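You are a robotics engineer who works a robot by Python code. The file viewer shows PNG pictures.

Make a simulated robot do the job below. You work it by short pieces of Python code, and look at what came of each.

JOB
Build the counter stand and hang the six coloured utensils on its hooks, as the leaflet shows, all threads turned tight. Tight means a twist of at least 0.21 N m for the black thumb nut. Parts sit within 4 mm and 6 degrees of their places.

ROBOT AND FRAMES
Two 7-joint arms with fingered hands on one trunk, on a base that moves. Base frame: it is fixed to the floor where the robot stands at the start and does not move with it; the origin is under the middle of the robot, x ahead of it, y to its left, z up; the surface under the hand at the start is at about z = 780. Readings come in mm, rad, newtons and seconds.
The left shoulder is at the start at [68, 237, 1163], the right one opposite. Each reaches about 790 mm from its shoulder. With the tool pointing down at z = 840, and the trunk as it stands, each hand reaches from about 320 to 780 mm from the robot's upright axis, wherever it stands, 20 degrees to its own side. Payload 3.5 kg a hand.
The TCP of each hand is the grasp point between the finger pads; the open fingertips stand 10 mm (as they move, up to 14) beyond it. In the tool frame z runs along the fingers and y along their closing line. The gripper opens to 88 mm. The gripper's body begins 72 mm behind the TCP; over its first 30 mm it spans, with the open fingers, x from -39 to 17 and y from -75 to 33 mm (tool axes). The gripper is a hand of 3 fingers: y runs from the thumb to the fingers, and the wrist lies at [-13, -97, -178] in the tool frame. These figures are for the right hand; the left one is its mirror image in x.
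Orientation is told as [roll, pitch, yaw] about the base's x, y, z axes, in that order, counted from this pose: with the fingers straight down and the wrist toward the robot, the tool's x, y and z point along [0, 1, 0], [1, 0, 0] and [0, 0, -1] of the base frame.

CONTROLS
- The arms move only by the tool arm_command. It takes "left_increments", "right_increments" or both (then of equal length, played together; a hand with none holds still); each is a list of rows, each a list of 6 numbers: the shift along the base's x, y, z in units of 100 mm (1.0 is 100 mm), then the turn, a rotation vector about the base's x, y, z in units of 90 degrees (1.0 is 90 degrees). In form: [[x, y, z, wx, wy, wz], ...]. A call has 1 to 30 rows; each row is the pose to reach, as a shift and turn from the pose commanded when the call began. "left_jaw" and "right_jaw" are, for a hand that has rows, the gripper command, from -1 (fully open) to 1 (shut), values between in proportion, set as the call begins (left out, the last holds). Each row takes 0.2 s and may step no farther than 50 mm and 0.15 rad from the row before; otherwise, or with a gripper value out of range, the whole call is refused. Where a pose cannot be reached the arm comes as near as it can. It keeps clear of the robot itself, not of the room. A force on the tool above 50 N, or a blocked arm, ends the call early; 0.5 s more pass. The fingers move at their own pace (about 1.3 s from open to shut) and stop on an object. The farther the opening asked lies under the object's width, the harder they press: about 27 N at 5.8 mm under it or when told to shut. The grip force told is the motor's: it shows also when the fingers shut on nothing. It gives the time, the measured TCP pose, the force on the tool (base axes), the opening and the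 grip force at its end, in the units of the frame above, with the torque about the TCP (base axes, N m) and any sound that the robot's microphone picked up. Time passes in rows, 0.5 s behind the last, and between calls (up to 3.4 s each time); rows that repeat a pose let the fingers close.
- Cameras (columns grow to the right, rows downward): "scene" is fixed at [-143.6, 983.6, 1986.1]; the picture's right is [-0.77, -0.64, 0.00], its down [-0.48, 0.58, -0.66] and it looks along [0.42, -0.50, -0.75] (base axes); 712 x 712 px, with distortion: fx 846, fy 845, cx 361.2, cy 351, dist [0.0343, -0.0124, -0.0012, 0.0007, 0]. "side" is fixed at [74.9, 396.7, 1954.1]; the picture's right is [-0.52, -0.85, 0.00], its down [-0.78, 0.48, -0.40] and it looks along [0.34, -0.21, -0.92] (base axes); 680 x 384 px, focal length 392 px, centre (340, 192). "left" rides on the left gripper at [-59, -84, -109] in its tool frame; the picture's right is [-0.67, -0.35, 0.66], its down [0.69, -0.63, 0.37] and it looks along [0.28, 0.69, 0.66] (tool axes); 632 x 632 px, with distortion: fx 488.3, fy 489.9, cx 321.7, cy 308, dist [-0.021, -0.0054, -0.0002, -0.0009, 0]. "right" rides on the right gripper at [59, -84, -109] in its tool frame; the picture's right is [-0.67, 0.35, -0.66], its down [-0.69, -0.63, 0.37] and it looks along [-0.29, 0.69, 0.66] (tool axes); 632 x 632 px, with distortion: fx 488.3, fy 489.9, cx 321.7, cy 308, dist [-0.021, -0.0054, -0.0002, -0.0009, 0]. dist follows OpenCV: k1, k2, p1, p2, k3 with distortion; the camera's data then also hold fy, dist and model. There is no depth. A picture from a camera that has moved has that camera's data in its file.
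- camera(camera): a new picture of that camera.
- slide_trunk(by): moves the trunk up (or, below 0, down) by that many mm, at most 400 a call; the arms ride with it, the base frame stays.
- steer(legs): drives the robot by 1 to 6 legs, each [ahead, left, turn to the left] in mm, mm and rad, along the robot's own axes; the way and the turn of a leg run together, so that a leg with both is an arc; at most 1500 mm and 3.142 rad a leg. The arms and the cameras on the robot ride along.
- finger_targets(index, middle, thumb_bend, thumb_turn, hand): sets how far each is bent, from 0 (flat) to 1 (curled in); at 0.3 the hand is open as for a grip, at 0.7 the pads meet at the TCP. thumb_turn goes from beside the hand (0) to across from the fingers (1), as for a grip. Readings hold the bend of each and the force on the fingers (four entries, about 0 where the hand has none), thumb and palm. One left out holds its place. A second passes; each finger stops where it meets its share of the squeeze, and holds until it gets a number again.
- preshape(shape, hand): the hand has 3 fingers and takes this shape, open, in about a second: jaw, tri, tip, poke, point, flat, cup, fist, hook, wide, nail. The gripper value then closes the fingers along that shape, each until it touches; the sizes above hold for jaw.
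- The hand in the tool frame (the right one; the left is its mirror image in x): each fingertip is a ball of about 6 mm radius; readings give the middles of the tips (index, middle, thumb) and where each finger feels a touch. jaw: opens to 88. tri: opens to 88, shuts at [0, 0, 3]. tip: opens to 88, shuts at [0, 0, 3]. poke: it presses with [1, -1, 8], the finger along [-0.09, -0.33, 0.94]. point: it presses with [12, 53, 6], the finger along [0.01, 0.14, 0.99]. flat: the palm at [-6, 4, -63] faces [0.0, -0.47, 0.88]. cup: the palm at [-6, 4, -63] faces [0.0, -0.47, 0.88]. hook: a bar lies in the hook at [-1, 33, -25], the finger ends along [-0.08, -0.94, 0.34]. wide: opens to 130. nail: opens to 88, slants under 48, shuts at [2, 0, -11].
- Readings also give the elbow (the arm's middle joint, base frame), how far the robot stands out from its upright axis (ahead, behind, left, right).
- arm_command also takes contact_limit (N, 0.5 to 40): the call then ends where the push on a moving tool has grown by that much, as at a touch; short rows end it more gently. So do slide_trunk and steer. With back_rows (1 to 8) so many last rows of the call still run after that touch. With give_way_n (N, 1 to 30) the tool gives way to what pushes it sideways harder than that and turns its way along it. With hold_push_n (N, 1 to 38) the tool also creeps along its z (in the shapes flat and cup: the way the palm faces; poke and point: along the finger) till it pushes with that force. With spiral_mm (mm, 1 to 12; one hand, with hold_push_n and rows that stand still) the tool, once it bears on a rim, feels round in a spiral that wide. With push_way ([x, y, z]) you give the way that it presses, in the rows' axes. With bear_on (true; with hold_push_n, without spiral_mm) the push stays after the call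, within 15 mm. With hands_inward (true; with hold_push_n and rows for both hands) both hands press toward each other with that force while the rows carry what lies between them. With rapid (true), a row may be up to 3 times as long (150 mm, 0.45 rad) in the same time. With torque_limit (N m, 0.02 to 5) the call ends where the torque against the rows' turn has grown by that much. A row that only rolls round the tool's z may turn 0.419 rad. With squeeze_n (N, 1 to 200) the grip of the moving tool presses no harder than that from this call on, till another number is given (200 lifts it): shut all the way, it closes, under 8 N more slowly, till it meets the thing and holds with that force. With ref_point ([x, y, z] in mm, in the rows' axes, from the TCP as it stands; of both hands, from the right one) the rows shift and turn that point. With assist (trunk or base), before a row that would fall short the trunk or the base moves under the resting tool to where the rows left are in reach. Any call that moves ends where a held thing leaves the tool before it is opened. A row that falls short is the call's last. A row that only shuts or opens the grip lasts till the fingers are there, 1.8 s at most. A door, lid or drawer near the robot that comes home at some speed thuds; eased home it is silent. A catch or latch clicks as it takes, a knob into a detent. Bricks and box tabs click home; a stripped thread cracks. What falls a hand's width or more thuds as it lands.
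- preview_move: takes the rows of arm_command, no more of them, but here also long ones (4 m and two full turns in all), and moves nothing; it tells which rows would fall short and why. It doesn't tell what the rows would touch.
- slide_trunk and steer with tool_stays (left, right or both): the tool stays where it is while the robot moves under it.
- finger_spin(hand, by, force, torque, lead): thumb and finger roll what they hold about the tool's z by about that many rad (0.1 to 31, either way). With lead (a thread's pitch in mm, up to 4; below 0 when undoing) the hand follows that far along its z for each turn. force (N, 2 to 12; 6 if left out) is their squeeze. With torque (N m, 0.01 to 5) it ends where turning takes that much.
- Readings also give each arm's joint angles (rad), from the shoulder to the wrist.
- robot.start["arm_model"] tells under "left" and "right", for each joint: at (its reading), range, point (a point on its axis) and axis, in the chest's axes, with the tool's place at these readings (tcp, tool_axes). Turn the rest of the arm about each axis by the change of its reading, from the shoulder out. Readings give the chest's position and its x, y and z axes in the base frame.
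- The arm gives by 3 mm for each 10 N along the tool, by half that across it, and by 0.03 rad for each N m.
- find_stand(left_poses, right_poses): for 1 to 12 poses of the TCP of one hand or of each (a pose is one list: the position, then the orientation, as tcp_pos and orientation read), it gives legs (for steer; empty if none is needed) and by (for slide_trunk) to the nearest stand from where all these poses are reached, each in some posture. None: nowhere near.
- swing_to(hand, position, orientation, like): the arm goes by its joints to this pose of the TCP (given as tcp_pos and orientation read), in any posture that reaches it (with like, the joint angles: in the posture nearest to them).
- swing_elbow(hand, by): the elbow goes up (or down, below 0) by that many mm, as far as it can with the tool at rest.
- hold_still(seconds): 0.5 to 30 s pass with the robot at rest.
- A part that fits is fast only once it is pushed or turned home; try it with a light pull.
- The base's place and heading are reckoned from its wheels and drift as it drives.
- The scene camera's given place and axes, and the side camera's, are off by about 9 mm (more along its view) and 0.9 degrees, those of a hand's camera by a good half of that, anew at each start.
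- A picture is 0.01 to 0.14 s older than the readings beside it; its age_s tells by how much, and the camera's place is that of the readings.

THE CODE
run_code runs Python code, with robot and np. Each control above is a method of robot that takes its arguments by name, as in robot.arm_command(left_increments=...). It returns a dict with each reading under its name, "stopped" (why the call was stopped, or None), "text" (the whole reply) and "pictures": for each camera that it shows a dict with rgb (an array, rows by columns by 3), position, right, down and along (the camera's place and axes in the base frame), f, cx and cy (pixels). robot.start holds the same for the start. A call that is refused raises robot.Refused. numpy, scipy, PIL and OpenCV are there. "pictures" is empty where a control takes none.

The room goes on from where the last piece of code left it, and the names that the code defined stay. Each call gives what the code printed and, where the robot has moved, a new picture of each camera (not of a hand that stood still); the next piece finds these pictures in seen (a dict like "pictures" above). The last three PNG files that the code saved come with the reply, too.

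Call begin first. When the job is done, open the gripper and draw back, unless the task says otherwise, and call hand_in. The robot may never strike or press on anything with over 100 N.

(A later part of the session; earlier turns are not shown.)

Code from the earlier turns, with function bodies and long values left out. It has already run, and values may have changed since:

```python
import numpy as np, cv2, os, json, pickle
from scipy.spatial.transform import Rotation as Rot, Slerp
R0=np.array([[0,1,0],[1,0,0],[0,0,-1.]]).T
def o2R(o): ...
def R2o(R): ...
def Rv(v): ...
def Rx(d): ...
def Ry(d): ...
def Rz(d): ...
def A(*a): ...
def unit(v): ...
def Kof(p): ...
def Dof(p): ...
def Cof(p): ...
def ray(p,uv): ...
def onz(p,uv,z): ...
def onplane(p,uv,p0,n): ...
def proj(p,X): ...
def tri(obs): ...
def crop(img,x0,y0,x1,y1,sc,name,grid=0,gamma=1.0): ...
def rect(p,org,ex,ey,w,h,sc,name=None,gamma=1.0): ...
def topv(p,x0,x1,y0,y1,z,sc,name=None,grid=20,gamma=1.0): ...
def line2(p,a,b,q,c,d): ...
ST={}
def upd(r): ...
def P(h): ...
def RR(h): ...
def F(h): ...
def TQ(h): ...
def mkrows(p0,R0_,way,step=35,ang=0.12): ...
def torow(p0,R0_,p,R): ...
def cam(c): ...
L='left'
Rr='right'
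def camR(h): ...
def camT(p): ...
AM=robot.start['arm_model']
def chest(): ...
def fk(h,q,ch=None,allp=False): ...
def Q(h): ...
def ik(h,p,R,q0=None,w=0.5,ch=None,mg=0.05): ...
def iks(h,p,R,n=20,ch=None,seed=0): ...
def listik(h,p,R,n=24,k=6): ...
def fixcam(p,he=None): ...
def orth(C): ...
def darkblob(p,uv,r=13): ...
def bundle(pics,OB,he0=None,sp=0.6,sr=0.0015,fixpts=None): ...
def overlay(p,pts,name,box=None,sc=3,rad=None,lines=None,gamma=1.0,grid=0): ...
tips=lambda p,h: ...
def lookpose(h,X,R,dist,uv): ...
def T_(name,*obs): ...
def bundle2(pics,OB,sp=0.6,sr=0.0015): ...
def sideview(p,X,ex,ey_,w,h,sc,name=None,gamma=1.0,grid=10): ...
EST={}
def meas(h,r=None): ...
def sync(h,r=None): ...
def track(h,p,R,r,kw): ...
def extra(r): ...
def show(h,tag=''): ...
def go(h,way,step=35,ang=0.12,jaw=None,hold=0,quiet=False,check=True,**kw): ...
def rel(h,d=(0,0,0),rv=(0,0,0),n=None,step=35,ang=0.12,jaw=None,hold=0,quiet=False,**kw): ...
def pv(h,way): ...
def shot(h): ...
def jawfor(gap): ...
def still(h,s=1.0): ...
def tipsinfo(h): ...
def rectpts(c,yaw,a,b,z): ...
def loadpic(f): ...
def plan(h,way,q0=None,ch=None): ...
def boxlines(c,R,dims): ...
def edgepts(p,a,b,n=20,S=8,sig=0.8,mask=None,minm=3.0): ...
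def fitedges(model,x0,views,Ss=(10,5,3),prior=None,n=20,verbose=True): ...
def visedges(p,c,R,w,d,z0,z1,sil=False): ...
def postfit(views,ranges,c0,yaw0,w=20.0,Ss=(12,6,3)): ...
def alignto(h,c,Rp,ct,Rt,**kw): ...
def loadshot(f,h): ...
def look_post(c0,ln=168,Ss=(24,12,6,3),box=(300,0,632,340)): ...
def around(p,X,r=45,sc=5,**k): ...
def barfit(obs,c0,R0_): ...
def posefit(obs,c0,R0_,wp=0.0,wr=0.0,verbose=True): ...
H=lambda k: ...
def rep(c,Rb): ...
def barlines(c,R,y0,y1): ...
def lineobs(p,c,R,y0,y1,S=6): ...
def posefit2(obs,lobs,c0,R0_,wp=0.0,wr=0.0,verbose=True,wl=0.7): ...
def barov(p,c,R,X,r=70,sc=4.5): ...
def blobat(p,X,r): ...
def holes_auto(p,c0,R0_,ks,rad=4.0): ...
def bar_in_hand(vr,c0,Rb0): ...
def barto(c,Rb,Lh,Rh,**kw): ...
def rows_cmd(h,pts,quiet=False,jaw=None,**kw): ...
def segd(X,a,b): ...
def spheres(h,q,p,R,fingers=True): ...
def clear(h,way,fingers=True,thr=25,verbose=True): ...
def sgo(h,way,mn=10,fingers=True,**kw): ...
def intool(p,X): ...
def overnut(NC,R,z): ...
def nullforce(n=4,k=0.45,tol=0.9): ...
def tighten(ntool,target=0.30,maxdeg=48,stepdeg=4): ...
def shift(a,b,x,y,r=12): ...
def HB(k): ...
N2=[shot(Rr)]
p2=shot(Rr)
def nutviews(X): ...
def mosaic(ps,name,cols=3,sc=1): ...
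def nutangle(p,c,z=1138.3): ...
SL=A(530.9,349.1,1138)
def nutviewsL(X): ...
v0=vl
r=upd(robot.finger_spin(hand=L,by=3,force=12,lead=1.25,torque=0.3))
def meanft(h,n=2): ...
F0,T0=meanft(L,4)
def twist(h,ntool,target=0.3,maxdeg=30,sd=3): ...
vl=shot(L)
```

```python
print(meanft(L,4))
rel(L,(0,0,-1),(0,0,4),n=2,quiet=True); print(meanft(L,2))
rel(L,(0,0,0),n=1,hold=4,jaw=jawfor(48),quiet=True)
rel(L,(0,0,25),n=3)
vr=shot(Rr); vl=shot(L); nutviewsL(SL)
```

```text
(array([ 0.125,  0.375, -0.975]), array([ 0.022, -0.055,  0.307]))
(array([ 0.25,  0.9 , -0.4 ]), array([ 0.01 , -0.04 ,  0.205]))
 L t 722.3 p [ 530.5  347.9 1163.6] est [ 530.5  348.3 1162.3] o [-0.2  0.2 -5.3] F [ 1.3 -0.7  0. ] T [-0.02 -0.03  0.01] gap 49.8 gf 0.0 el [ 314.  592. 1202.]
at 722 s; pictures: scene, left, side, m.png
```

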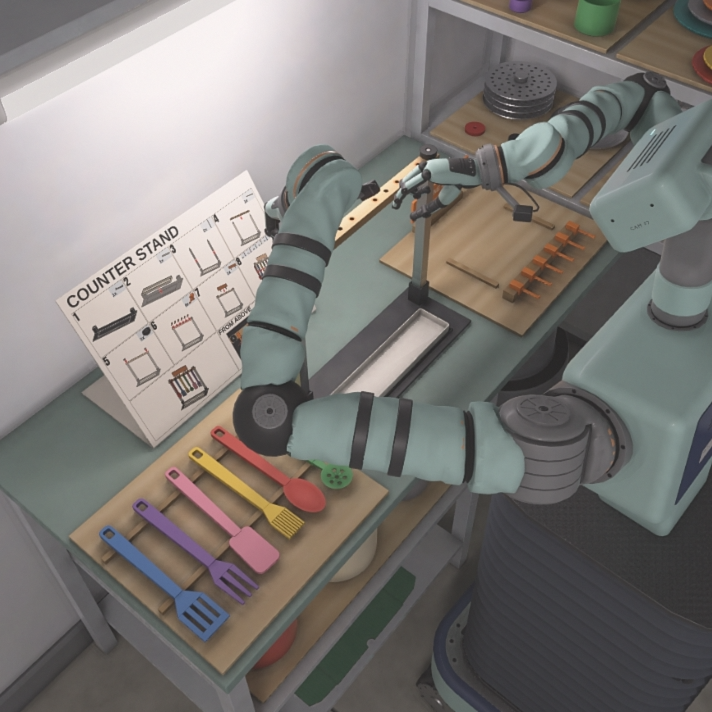

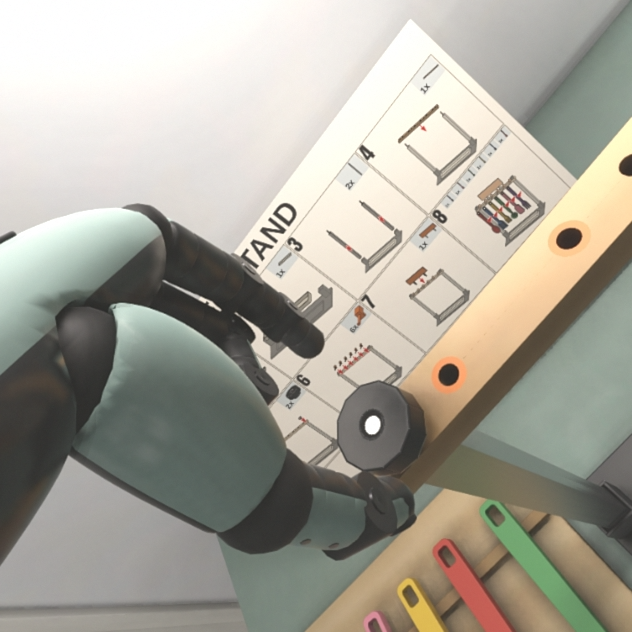

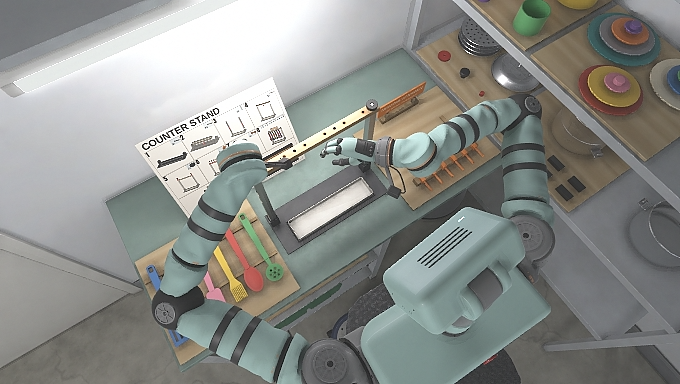

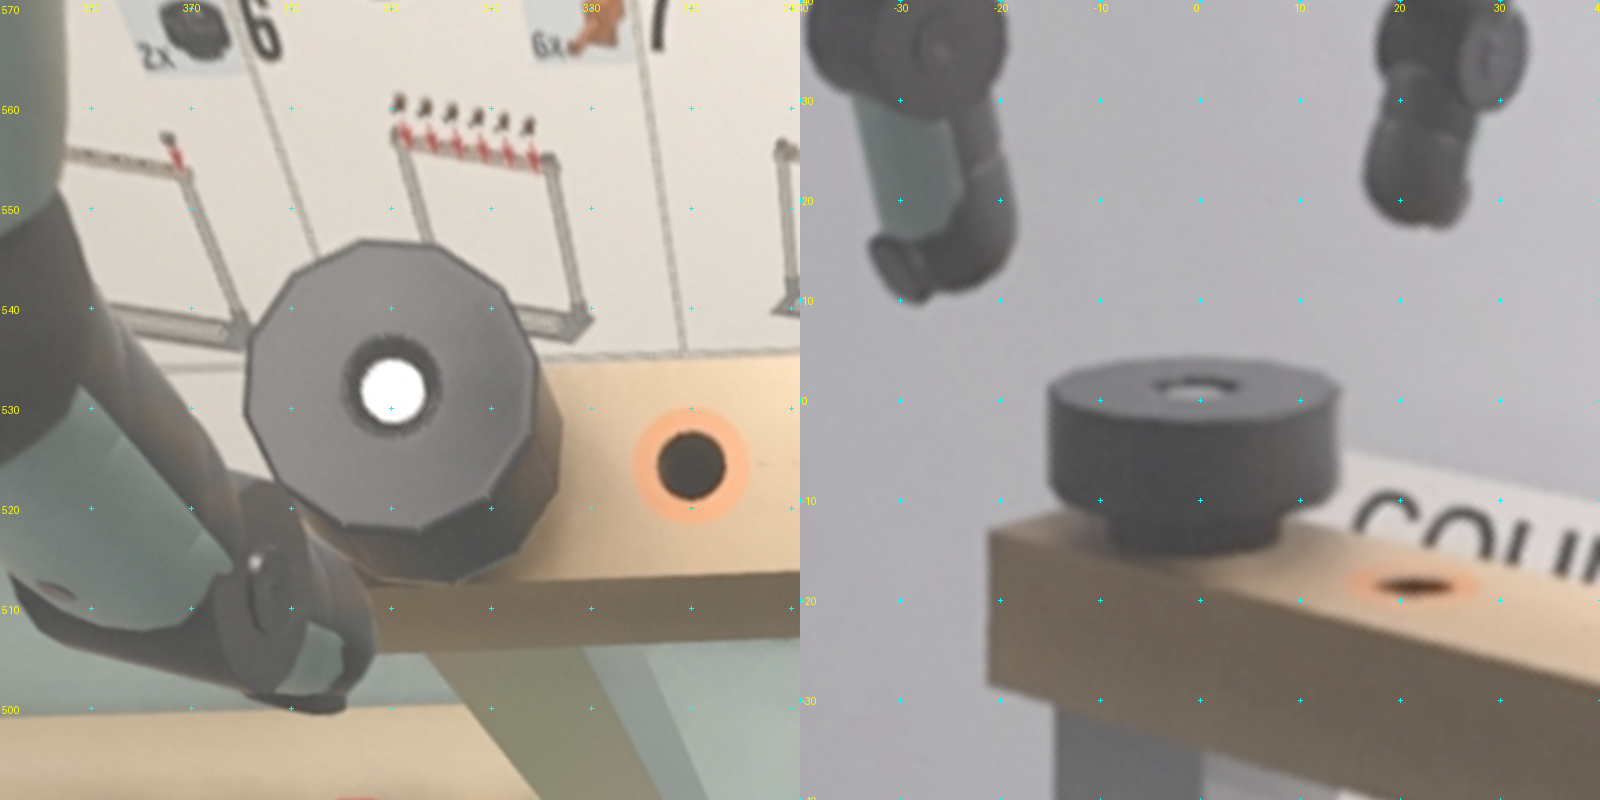

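```python
print(np.array(AM[Rr]['range']).round(2).tolist())
def HK(i): return A(406,-123,814)+Rz(2.3)@A(0,-44.6*i,0)
qn=A(1.0,1.5,-1.0,2.0,1.0,-1.0,1.5)
def best(h,p,R,n=14,k=2):
    out=[]
    for m,q in iks(h,p,R,n):
        pts=fk(h,q,allp=True)[2]
        if all(np.abs(q-o[1]).max()>0.7 for o in out): out.append((m,q,pts))
    for m,q,pts in out[:k]: print('    m %.2f'%m,q.round(2),'el',pts[3].round(),'wr',pts[5].round())
    if not out: print('    none')
for nm,p,R in [('h0 +92',HK(0),Rz(92)@R0),('h2 +92',HK(2),Rz(92)@R0),('h3 -88',HK(3),Rz(-88)@R0),('h5 -88',HK(5),Rz(-88)@R0),
               ('b145 +92',HB(145)+A(0,0,8),Rz(92)@R0),('b-145 +92',HB(-145)+A(0,0,8),Rz(92)@R0),('b-145 -88',HB(-145)+A(0,0,8),Rz(-88)@R0),('b-29 -88',HB(-29)+A(0,0,8),Rz(-88)@R0)]:
    print(nm,p.round()); best(Rr,p,R,k=3)
```

```text
[[-1.15, 2.97], [-0.4, 2.57], [-2.57, 2.57], [0.03, 2.51], [-2.86, 2.86], [-2.86, 2.86], [-3.0, 3.0]]
h0 +92 [ 406. -123.  814.]
    m 0.84 [ 0.89  1.36 -1.25  1.68 -1.23  1.02  1.36] el [ 195. -323. 1134.] wr [ 422. -219.  992.]
    m 0.75 [ 0.32  0.69  0.    1.65  2.07 -2.11 -0.61] el [ 140. -241.  943.] wr [ 422. -219.  992.]
    m 0.55 [ 0.64  1.28 -0.86  1.67  2.31 -1.21 -1.06] el [ 173. -324. 1091.] wr [ 422. -219.  992.]
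h2 +92 [ 410. -212.  814.]
    m 1.07 [ 0.89  1.42 -1.29  1.44 -1.1   1.21  0.99] el [ 183. -330. 1145.] wr [ 426. -308.  992.]
    m 0.66 [ 0.34  0.82  0.07  1.41  2.2  -2.17 -0.81] el [ 142. -270.  972.] wr [ 426. -309.  992.]
    m 0.40 [ 0.52  1.28 -0.67  1.42  2.46 -1.47 -1.22] el [ 155. -329. 1085.] wr [ 426. -309.  992.]
h3 -88 [ 411. -257.  814.]
    m 0.44 [ 0.36  0.04  0.42  1.85  0.11 -2.2   1.75] el [146. -73. 879.] wr [ 395. -160.  992.]
    m 0.27 [ 0.28  0.76 -0.18  1.85  2.23  2.59 -2.46] el [ 127. -254.  950.] wr [ 395. -160.  992.]
    m 0.21 [ 1.33  1.34 -1.84  1.88 -2.65  1.65 -1.04] el [ 235. -302. 1184.] wr [ 395. -160.  992.]
h5 -88 [ 415. -346.  814.]
    m 0.69 [ 0.36  0.29  0.49  1.68  0.29 -2.1   1.7 ] el [ 149. -146.  894.] wr [ 399. -249.  992.]
    m 0.47 [ 0.27  1.06 -0.27  1.68  1.15 -2.1   2.53] el [ 119. -311. 1016.] wr [ 399. -249.  992.]
    m 0.46 [ 0.24  0.67  0.12  1.68  2.35  2.24 -2.54] el [ 117. -243.  937.] wr [ 399. -249.  992.]
b145 +92 [ 532.  322. 1132.]
    m 0.68 [ 2.08  0.28 -1.62  0.74 -0.97  1.35  1.91] el [ 341.   27. 1287.] wr [ 548.  226. 1309.]
    m 0.53 [ 1.77  0.13 -0.67  0.73  2.09 -1.78 -0.12] el [ 354.   39. 1209.] wr [ 548.  226. 1309.]
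    m 0.05 [ 1.71 -0.23  0.35  0.73  2.81  2.27  1.45] el [ 325.  106. 1174.] wr [ 548.  226. 1309.]
b-145 +92 [ 544.   32. 1132.]
    m 1.16 [ 1.81  1.03 -1.39  1.26 -1.24  1.59  1.64] el [ 312. -204. 1270.] wr [ 560.  -64. 1309.]
    m 0.39 [ 1.36  0.68 -0.34  1.24  2.48 -2.35  0.07] el [ 346. -160. 1143.] wr [ 560.  -64. 1309.]
    m 0.05 [ 2.28  0.92 -2.3   1.25 -2.81 -1.36 -1.07] el [ 291. -152. 1363.] wr [ 560.  -64. 1309.]
b-145 -88 [ 544.   32. 1132.]
    m 0.55 [ 2.23  0.63 -1.94  1.25 -2.13  2.31 -1.63] el [ 321.  -67. 1350.] wr [ 527.  129. 1309.]
    m 0.05 [ 2.39  0.54 -2.26  1.24  2.78 -2.02  2.95] el [ 301.  -33. 1380.] wr [ 528.  129. 1309.]
b-29 -88 [ 539.  148. 1132.]
    m 0.42 [ 2.25  0.26 -1.96  0.87 -2.09  2.45 -1.75] el [ 320.   42. 1326.] wr [ 523.  245. 1309.]
at 722 s; pictures: none, as the robot has not moved
```

```python
mosaic([crop(p2,0,70,170,420,3.4,None,10,0.8),crop(N2[0],30,370,160,615,4.8,None,10,0.8),crop(N2[1],100,280,210,515,5,None,10,0.8)],'m.png',3)
```

```text
at 722 s; pictures: m.png
```

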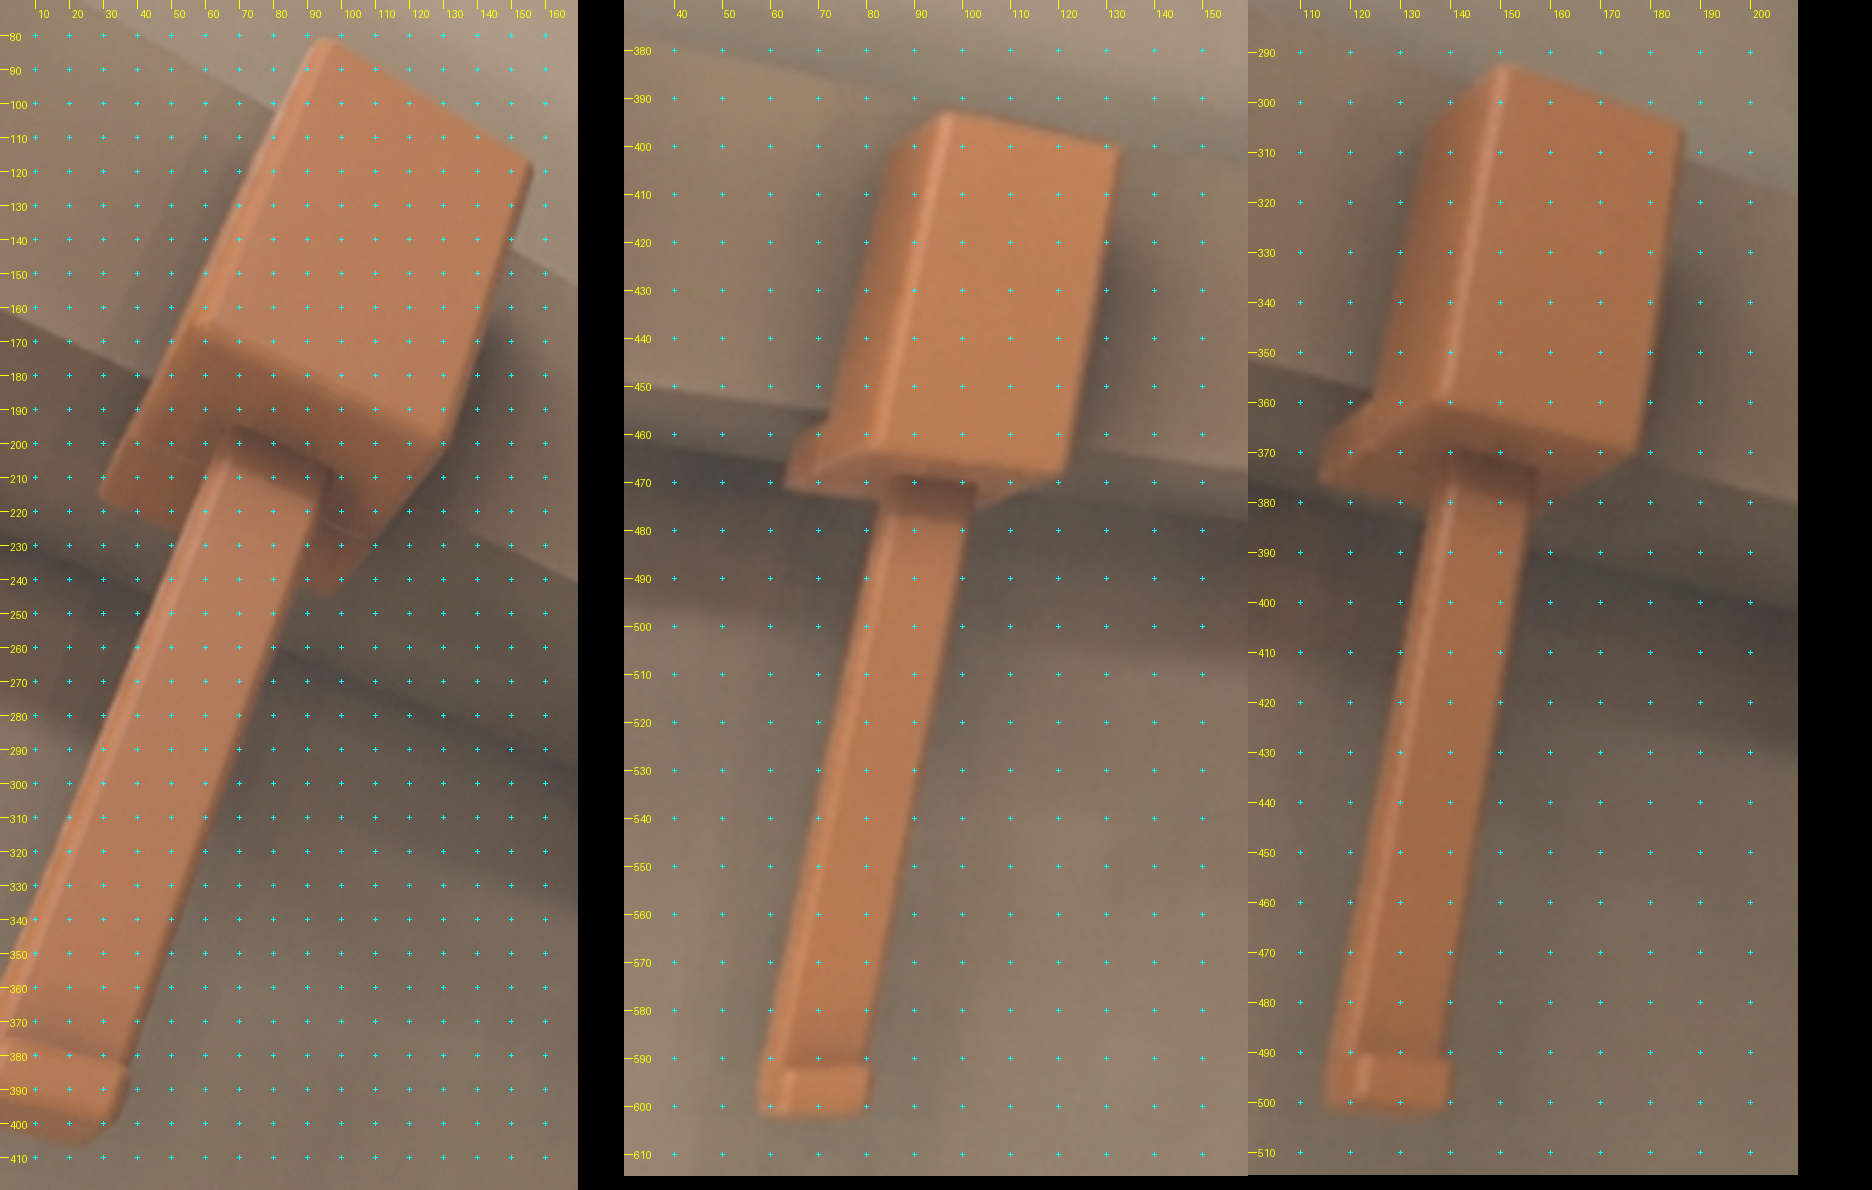

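```python
T_('top back L',(p2,(94,80.5)),(N2[1],(151,292)));T_('top back R',(p2,(156.5,117)),(N2[1],(187,305)))
T_('top front L',(p2,(57,164)),(N2[1],(138.5,359.5)));T_('top front R',(p2,(130,198)),(N2[1],(177,369)))
T_('lip L',(p2,(28.5,215)),(N2[1],(113.5,375)))
T_('bump back R',(p2,(37,383)),(N2[1],(140.5,492)));T_('bump front R',(p2,(33,398)),(N2[1],(139.5,501)))
T_('arm root R',(p2,(97,207)),(N2[1],(157.5,373)))
Rh=Rz(2.3)@R0
sgo(Rr,[(A(470,20,1170),Rz(20)@Ry(-20)@R0),(A(440,-100,1000),Rz(5)@R0),(A(385,-123,880),Rh)],jaw=jawfor(80),hold=1)
vr=shot(Rr); tipsinfo(Rr)
for yaw,pit,d in [(-80,-35,230),(-70,-30,230),(-60,-35,230)]:
    Rw=Rz(yaw)@Ry(pit)@R0; pw=lookpose(L,HK(0)+A(-20,0,0),Rw,d,(480,250)); print(yaw,pw,pw+Rw@A(-59,-84,-109)); way=[(A(440,330,1190),Rz(-20)@R0),(A(400,200,1000),Rw),(pw,Rw)]; plan(L,way); print(clear(L,way,thr=50))
```

```text
top back L [ 424.1 -291.6  822.9] [0.6, 0.4]
top back R [ 424.6 -304.7  823.1] [0.5, 0.3]
top front L [ 400.1 -292.6  823.5] [0.3, 0.2]
top front R [ 401.2 -305.6  823.3] [0.9, 0.5]
lip L [ 400.7 -292.4  803.9] [0.4, 0.3]
bump back R [ 363.8 -303.5  819.2] [0.7, 0.4]
bump front R [ 361.4 -303.7  819.3] [0.9, 0.5]
arm root R [ 400.4 -301.8  817.2] [0.3, 0.2]
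 R t 726.2 p [ 385.4 -122.5  879.8] est [ 385.1 -122.9  880. ] o [ 0.2 -0.2  2.6] F [-0.3  0.1  0. ] T [ 0.01  0.01 -0.02] gap 79.6 gf 0.1 el [ 143. -347. 1202.] 
   tips [[0.3, 46.4, 3.0], [-8.0, -3.4, -40.4], [-0.6, -47.6, 2.0]] ff [0.1, 0.1, 0.0, 0.0, 0.0, 0.0] bend [0.33, 0.93, 0.33, 0.98]
-80 [431.77  -20.813 838.827] [350.862  98.276 879.935]
[ 440.  330. 1190.] [ 1.49  1.13 -0.59  2.09  2.14 -2.08  1.6 ] err 0.0 el [ 290.  615. 1224.] wr [ 353.  375. 1368.]
[ 400.  200. 1000.] [ 0.5   0.4  -0.24  2.12  1.76 -1.44 -0.12] err 0.0 el [196. 518. 918.] wr [ 381.  381. 1090.]
[432. -21. 839.] [ 0.57 -0.17 -0.49  1.3   1.32 -0.99 -0.75] err 0.0 el [191. 341. 909.] wr [413. 160. 929.]
   clear left {'postL': (6, 'tip', [508.0, 344.0, 1169.0]), 'bar': (28, 'tip', [508.0, 344.0, 1169.0]), 'table': (33, 'cam', [432.0, -21.0, 839.0])}
6
-70 [414.191 -16.782 846.811] [315.228  82.611 899.208]
[ 440.  330. 1190.] [ 1.49  1.13 -0.59  2.09  2.14 -2.08  1.6 ] err 0.0 el [ 290.  615. 1224.] wr [ 353.  375. 1368.]
[ 400.  200. 1000.] [ 0.54  0.51 -0.35  2.24  1.49 -1.34  0.16] err 0.0 el [204. 543. 934.] wr [ 353.  367. 1106.]
[414. -17. 847.] [ 0.55 -0.06 -0.71  1.52  0.9  -0.86 -0.22] err 0.0 el [189. 370. 901.] wr [367. 150. 952.]
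   clear left {'postL': (6, 'tip', [508.0, 344.0, 1169.0]), 'bar': (28, 'tip', [508.0, 344.0, 1169.0]), 'table': (46, 'farm', [414.0, -17.0, 847.0])}
6
-60 [394.06  -11.321 838.827] [277.3    72.913 879.935]
[ 440.  330. 1190.] [ 1.49  1.13 -0.59  2.09  2.14 -2.08  1.6 ] err 0.0 el [ 290.  615. 1224.] wr [ 353.  375. 1368.]
[ 400.  200. 1000.] [ 0.48  0.59 -0.44  2.34  1.16 -1.1   0.33] err 0.0 el [186. 566. 937.] wr [ 320.  363. 1090.]
[394. -11. 839.] [ 0.43 -0.01 -0.83  1.63  0.49 -0.67  0.07] err 0.0 el [154. 386. 884.] wr [314. 152. 929.]
   clear left {'postL': (6, 'tip', [508.0, 344.0, 1169.0]), 'bar': (28, 'tip', [508.0, 344.0, 1169.0]), 'table': (33, 'cam', [394.0, -11.0, 839.0])}
6
at 726 s; pictures: scene, right, side
```

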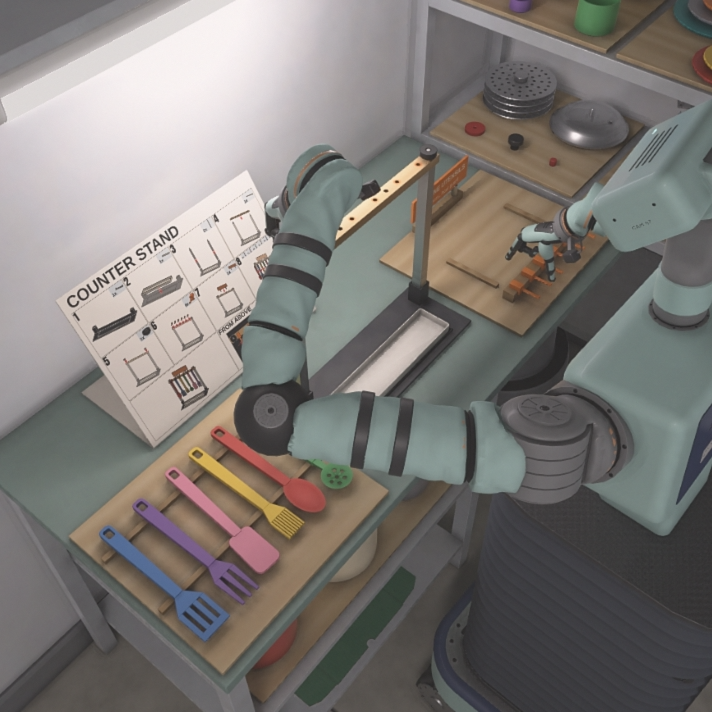

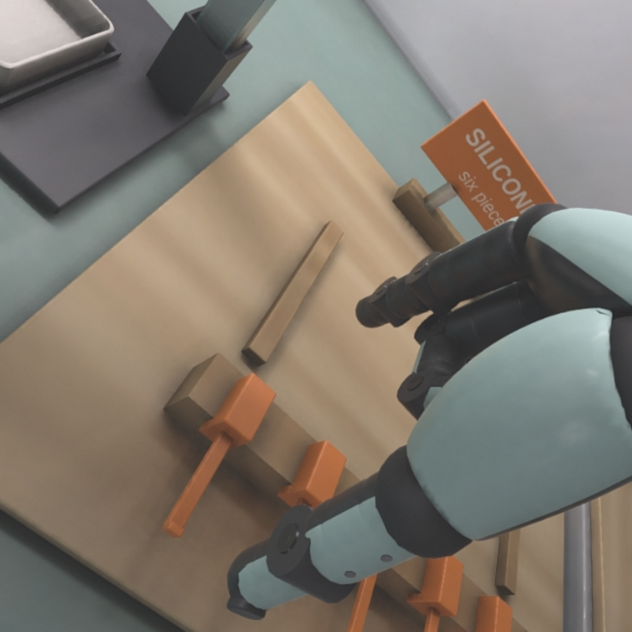

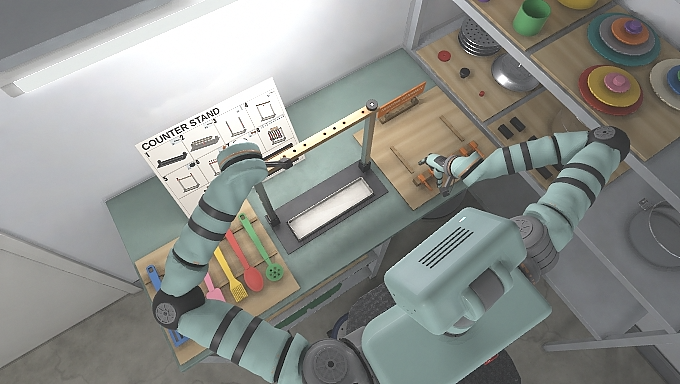

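```python
go(L,(P(L)+A(0,0,35),None),jaw=0.5,quiet=True)
Rw=Rz(-70)@Ry(-35)@R0; pw=lookpose(L,HK(0)+A(-20,0,0),Rw,240,(480,240)); print(pw,pw+Rw@A(-59,-84,-109))
sgo(L,[(A(460,330,1195),Rz(-25)@Ry(-10)@R0),(A(430,170,1020),Rw),(pw+A(0,20,20),Rw),(pw,Rw)],hold=1)
vl=shot(L)
mosaic([around(vl,HK(0)+A(-20,0,0),100,4),around(vr,HK(0)+A(-20,0,0),100,4)],'m.png',2)
```

```text
[412.983  -3.463 838.543] [312.624  99.767 879.65 ]
 L t 732.2 p [411.9  -5.3 837.7] est [412.7  -3.9 838.3] o [  0.1 -35.2 -70.1] F [-0.2 -0.4 -0.2] T [-0.04  0.01  0.01] gap 20.5 gf 0.1 el [211. 412. 907.]
at 732 s; pictures: scene, left, side, m.png
```

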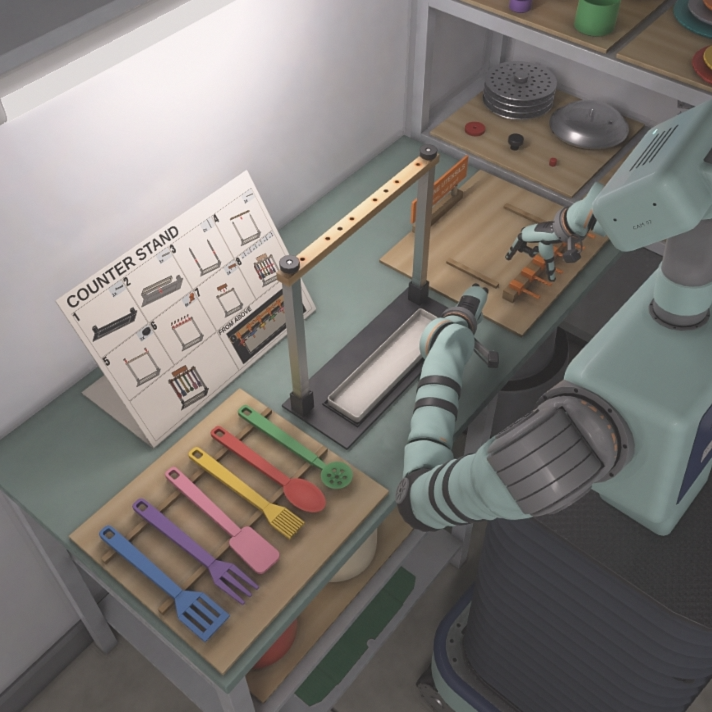

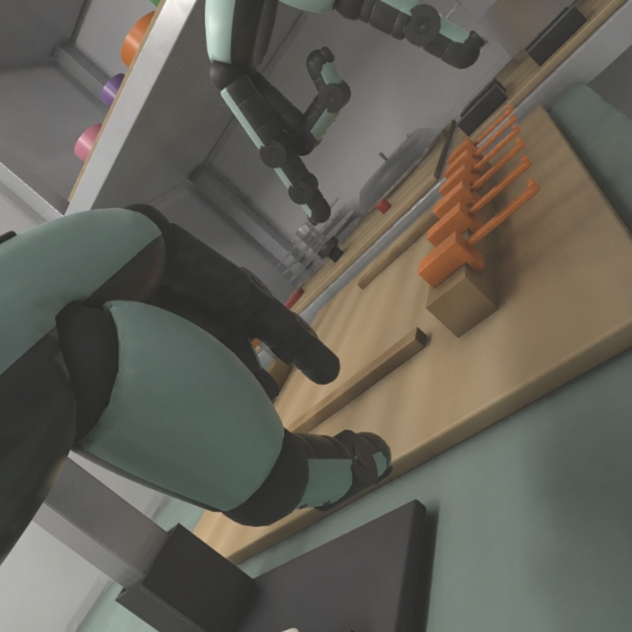

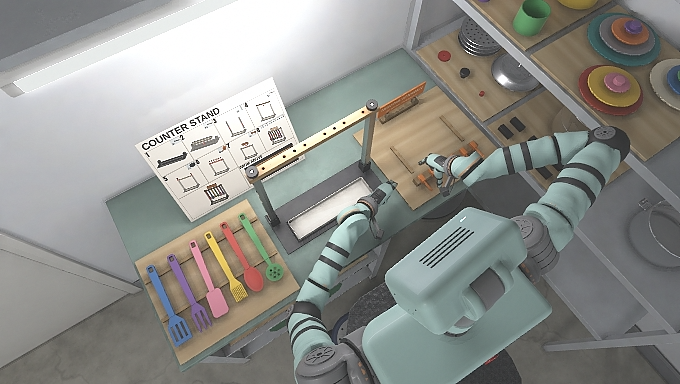

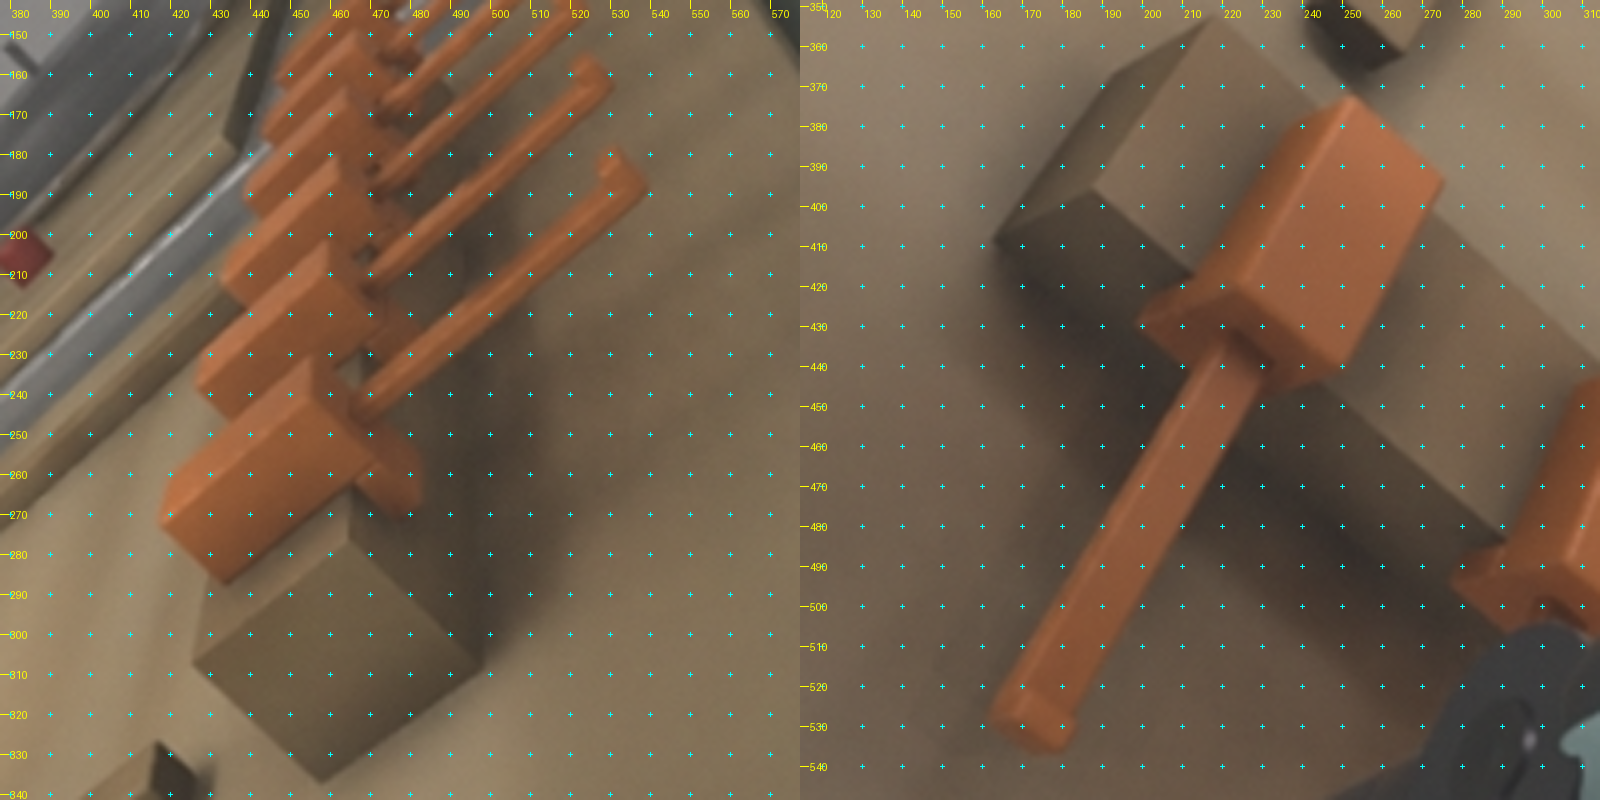

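```python
T_('top back L',(vl,(417.5,272)),(vr,(251.5,372)));T_('top front L',(vl,(455,241.5)),(vr,(224,421)))
T_('bot back L',(vl,(434,287.5)),(vr,(237,379)));T_('lip bot front L',(vl,(483,267)),(vr,(198.5,429)))
T_('top front R',(vl,(454,230)),(vr,(250,440)));T_('tip bot L',(vl,(539,189)),(vr,(162,527)));T_('bump top front R',(vl,(531.5,178)),(vr,(180.5,535)))
T_('holder top front L',(vl,(464.5,276)),(vr,(187,395.5)));T_('holder top back L',(vl,(425.5,307.5)),(vr,(217,352.5)));T_('holder bot front L',(vl,(498.5,309)),(vr,(162.5,408)))
sideview(vl,A(385,-116,815),Rz(2.3)@A(1,0,0),A(0,0,-1),90,50,16,'m.png',0.7,5)
```

```text
top back L [ 414.4 -114.3  824.2] [0.9, 1.1]
top front L [ 391.5 -116.6  823.2] [0.4, 0.5]
bot back L [ 414.6 -114.5  813.1] [1.3, 1.5]
lip bot front L [ 390.9 -115.6  805.9] [1.3, 1.6]
top front R [ 392.1 -128.6  824.6] [0.5, 0.6]
tip bot L [ 352.3 -121.6  816.1] [1.9, 2.5]
bump top front R [ 352.4 -126.7  820.5] [2.2, 3.0]
holder top front L [ 394.7 -102.4  812.3] [0.9, 1.0]
holder top back L [ 418.3 -101.3  812. ] [0.4, 0.4]
holder bot front L [ 395.1 -102.6  790.3] [1.4, 1.5]
at 732 s; pictures: m.png
```

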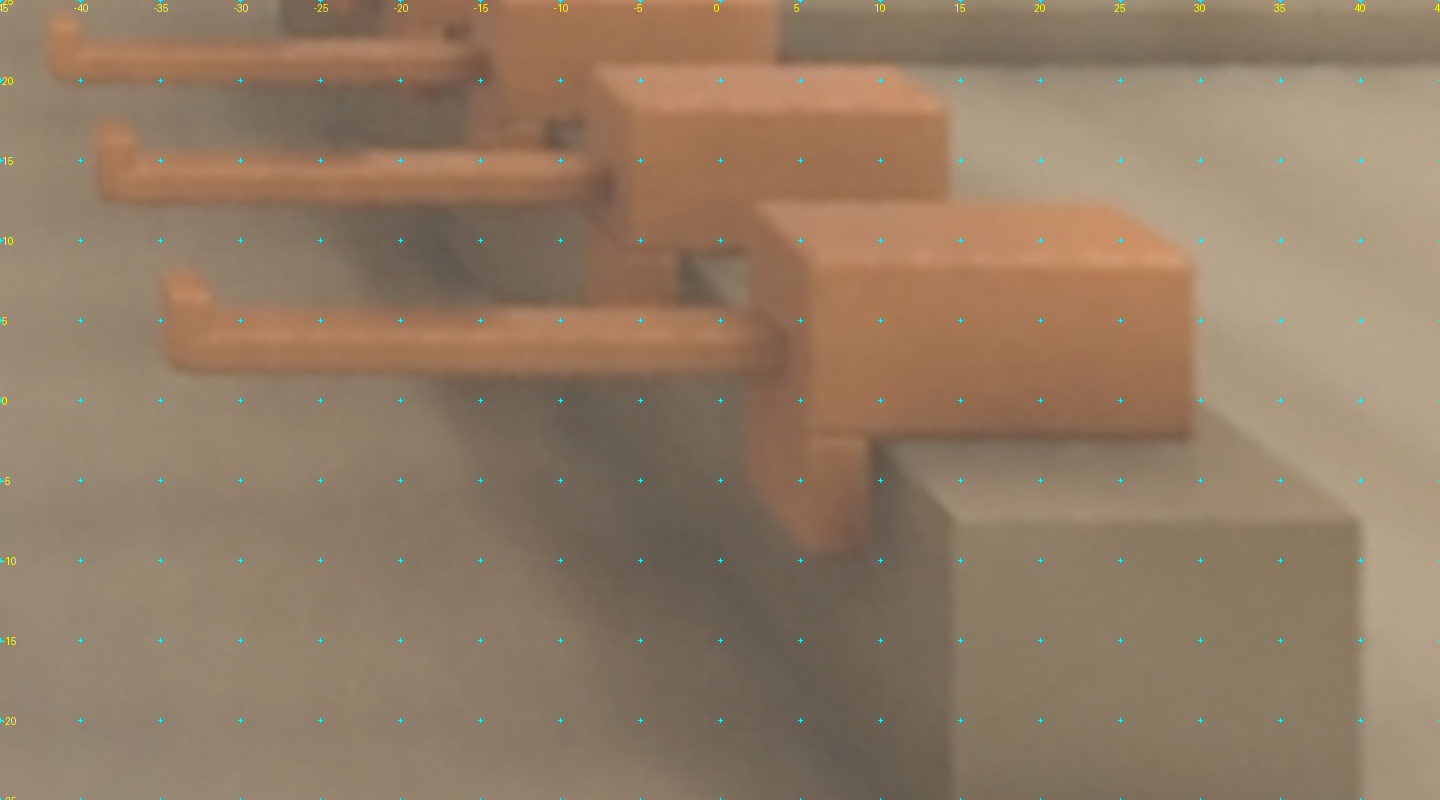

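```python
src='''
from scipy.optimize import minimize
HM=dict(xb=8.0,xf=-16.0,w=6.6,h=11.0,lip=7.5,xt=-55.0,aw=3.0,a0=3.3,a1=6.3,b1=9.3)
def hookboxes(m=None):
    m=HM if m is None else m
    return [((m['xf'],m['xb']),(-m['w'],m['w']),(0,m['h'])),((m['xf'],-12.3),(-m['w'],m['w']),(-m['lip'],0)),((m['xt'],m['xf']),(-m['aw'],m['aw']),(m['a0'],m['a1'])),((m['xt'],m['xt']+3),(-m['aw'],m['aw']),(m['a0'],m['b1']))]
def corners(b): return np.array([(x,y,z) for x in b[0] for y in b[1] for z in b[2]],float)
def boxedges(b,c,R):
    C=corners(b)@R.T+c; return [(C[i],C[j]) for i in range(8) for j in range(i+1,8) if bin(i^j).count('1')==1]
def silh(p,boxes,c,R,box,ss=4):
    x0,y0,x1,y1=box; M=np.zeros(((y1-y0)*ss,(x1-x0)*ss),np.uint8)
    for b in boxes:
        uv=proj(p,(corners(b) if not isinstance(b,np.ndarray) else b)@R.T+c); q=((uv-(x0,y0)+0.5)*ss-0.5)
        hl=cv2.convexHull(np.round(q*16).astype(np.int32)); cv2.fillConvexPoly(M,hl,255,cv2.LINE_8,4)
    return cv2.resize(M.astype(np.float32)/255,(x1-x0,y1-y0),interpolation=cv2.INTER_AREA)
def orange(p):
    f=cv2.GaussianBlur(p['rgb'].astype(np.float32),(0,0),0.6); r,g,b=f[...,0],f[...,1],f[...,2]
    o=np.clip(((r-g)/(r+g+b+10)-0.085)/0.06,0,1)
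    return o,f
def hookfit(views,c0,R0_,free=(0,1,5),prior=None,pad=14,show_=None,shape=(),dark=True):
    data=[]
    for p in views:
        uv=np.vstack([proj(p,corners(b)@R0_.T+c0) for b in hookboxes()])
        x0,y0=np.maximum(uv.min(0)-pad,0).astype(int); x1,y1=np.minimum(uv.max(0)+pad,632).astype(int); box=(x0,y0,x1,y1)
        o,f=orange(p); o=o[y0:y1,x0:x1]; f=f[y0:y1,x0:x1]
        w=cv2.dilate((silh(p,hookboxes(),c0,R0_,box)>0.3).astype(np.uint8),np.ones((2*pad+1,2*pad+1),np.uint8)).astype(np.float32)
        if dark:
            fing=((f[...,0]-f[...,2])/(f.sum(2)+10)<0.06)&(f.sum(2)<260)
            w*=1-cv2.dilate(fing.astype(np.uint8),np.ones((3,3),np.uint8))*p.get('nofing',1)
        data.append((p,box,o,w))
    def pose(x):
        v=np.zeros(6); v[list(free)]=x[:len(free)]; m=dict(HM)
        for k,d in zip(shape,x[len(free):]): m[k]+=d
        return c0+v[:3],R0_@Rv(np.radians(v[3:])),m,v
    pr=np.array([3,3,2,4,4,4.]) if prior is None else np.array(prior,float)
    def f(x,sg):
        c,R,m,v=pose(x); r=[]
        for p,box,o,w in data:
            r.append(cv2.GaussianBlur((cv2.GaussianBlur(silh(p,hookboxes(m),c,R,box),(0,0),0.8)-o)*w,(0,0),sg).ravel())
        return np.r_[np.concatenate(r),v/pr,x[len(free):]/2]
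    x=np.zeros(len(free)+len(shape))
    for sg in(4,2,1,1,0.6):
        for it in range(3):
            r0=f(x,sg); J=np.stack([(f(x+e*0.3,sg)-f(x-e*0.3,sg))/0.6 for e in np.eye(len(x))],1)
            x=x-np.clip(np.linalg.lstsq(J,r0,rcond=None)[0],-3,3)
    c,R,m,v=pose(x); res=float((f(x,0.6)**2).sum())
    if shape: print({k:round(m[k],2) for k in shape})
    ims=[]
    for p,box,o,w in data:
        sc=max(2,int(640/max(box[2]-box[0],box[3]-box[1])))
        im=np.array(crop(p,*box,sc,None,0,0.8)); s=cv2.resize(silh(p,hookboxes(m),c,R,box),None,fx=sc,fy=sc,interpolation=cv2.INTER_LINEAR)>0.5
        e=s^cv2.erode(s.astype(np.uint8),np.ones((3,3),np.uint8)).astype(bool); im[e]=(0,255,255); ims.append(im)
    if show_ is not None: show_+=ims
    return c,R,res
def eul(R): return np.degrees(Rot.from_matrix(R).as_euler('xyz'))
'''
open('lib9.py','w').write(src); exec(src)
ims=[]
c,R,res=hookfit([vr],A(407,-121.5,812.5),Rz(3),show_=ims); print(c,eul(R),res)
c4,R4,res=hookfit([p2,N2[1],N2[2],N2[0]],A(416.5,-299,812.5),Rz(3),free=(0,1,2,5),show_=ims,shape=('xb','w','h','lip','xt','aw','a0','a1','b1'),pad=10); print(c4,eul(R4),res)
ims.append((orange(vr)[0][330:560,120:350,None]*np.ones(3)*255).astype(np.uint8))
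mosaic(ims,'m.png',3)
```

```text
[ 407.936 -121.937  812.5  ] [0.   0.   2.18] 55.1185015204076
{'xb': np.float64(7.88), 'w': np.float64(6.9), 'h': np.float64(12.01), 'lip': np.float64(7.07), 'xt': np.float64(-55.64), 'aw': np.float64(2.99), 'a0': np.float64(2.98), 'a1': np.float64(5.46), 'b1': np.float64(7.22)}
[ 416.884 -298.595  810.577] [0.    0.    2.612] 210.17965352613703
at 732 s; pictures: m.png
```

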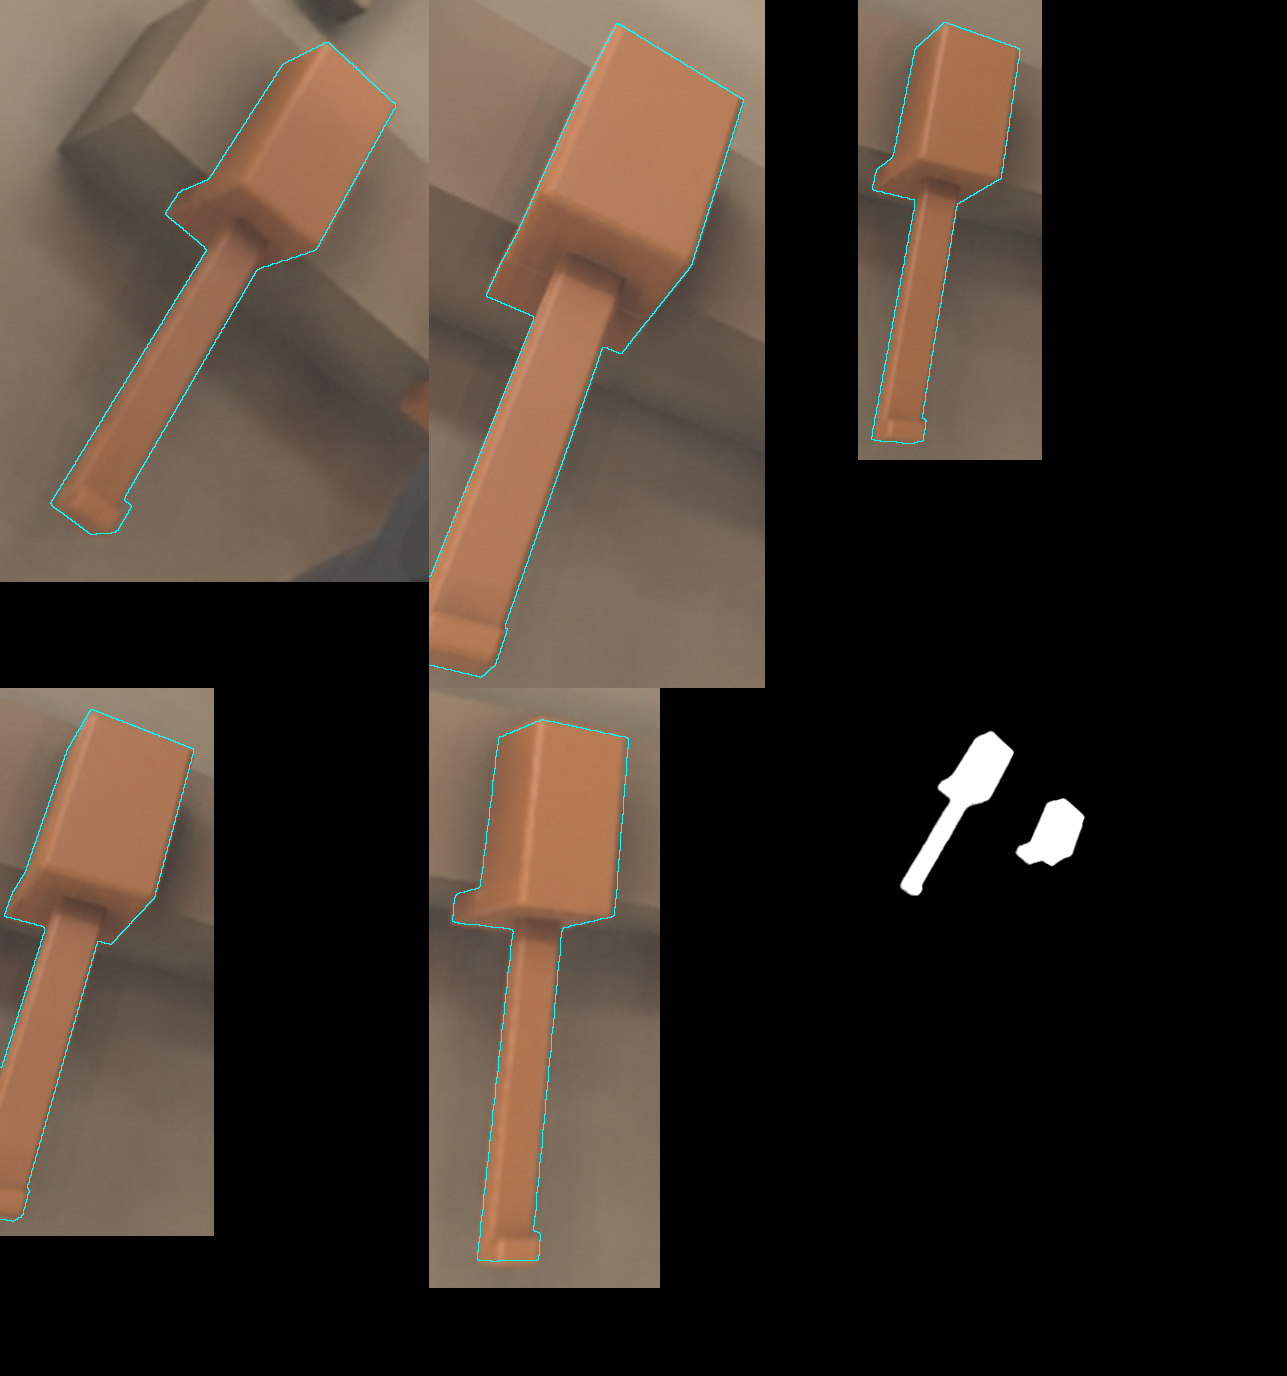

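```python
HM.update(h=11.5,w=6.8,a0=3.1,a1=6.0,b1=8.3,xt=-55.4,lip=7.3)
ZH=811.5
def grip_pose(c,R,dz=0):
    yw=eul(R)[2]; return c+Rz(yw)@A(-23.1,0,9.6+dz),Rz(yw)@R0
ims=[]
c,R,res=hookfit([vr],A(407.5,-121.9,ZH),Rz(2.3),show_=ims); print(c,eul(R),res)
go(Rr,grip_pose(c,R,22),jaw=jawfor(75),hold=2,step=15)
vr=shot(Rr); c,R,res=hookfit([vr],c,R,show_=ims); print(c,eul(R),res)
go(Rr,grip_pose(c,R,0.5),hold=1,step=5,contact_limit=3)
vr=shot(Rr); vl=shot(L); c1,R1,res=hookfit([vr],c,R,show_=ims); print(c1,eul(R1),res,'in tool',intool(vr,c1)); tipsinfo(Rr)
mosaic(ims,'m.png',3)
sideview(vl,c+A(-23,0,5),Rz(2.3)@A(1,0,0),A(0,0,-1),110,60,13,'a.png',0.7,5)
```

```text
[ 408.507 -122.254  811.5  ] [0.    0.    2.385] 26.98008204728509
 R t 734.4 p [ 386.2 -122.8  843.8] est [ 385.6 -123.1  843.3] o [ 0.2 -0.2  2.6] F [ 0.6 -1.  -0.1] T [ 0.    0.03 -0.01] gap 76.5 gf 0.0 el [ 152. -343. 1173.] 
[ 409.235 -122.287  811.5  ] [0.    0.    2.447] 62.04043784843871
 R t 735.8 p [ 386.8 -121.9  822. ] est [ 386.3 -122.9  821.7] o [-0.1  0.   2.4] F [ 0.5  0.5 -0.3] T [ 0.02 -0.02 -0.03] gap 78.3 gf 0.0 el [ 156. -339. 1157.] 
[ 409.019 -122.031  811.5  ] [0.    0.    2.656] 115.70087808703884 in tool [-0.411 22.785 10.449]
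   tips [[0.2, 39.9, 5.4], [-7.0, -4.0, -40.0], [0.3, -43.9, 3.2]] ff [0.1, 0.0, 0.0, 0.0, 0.0, 0.0] bend [0.36, 0.93, 0.35, 0.99]
at 736 s; pictures: scene, right, side, m.png, a.png
```

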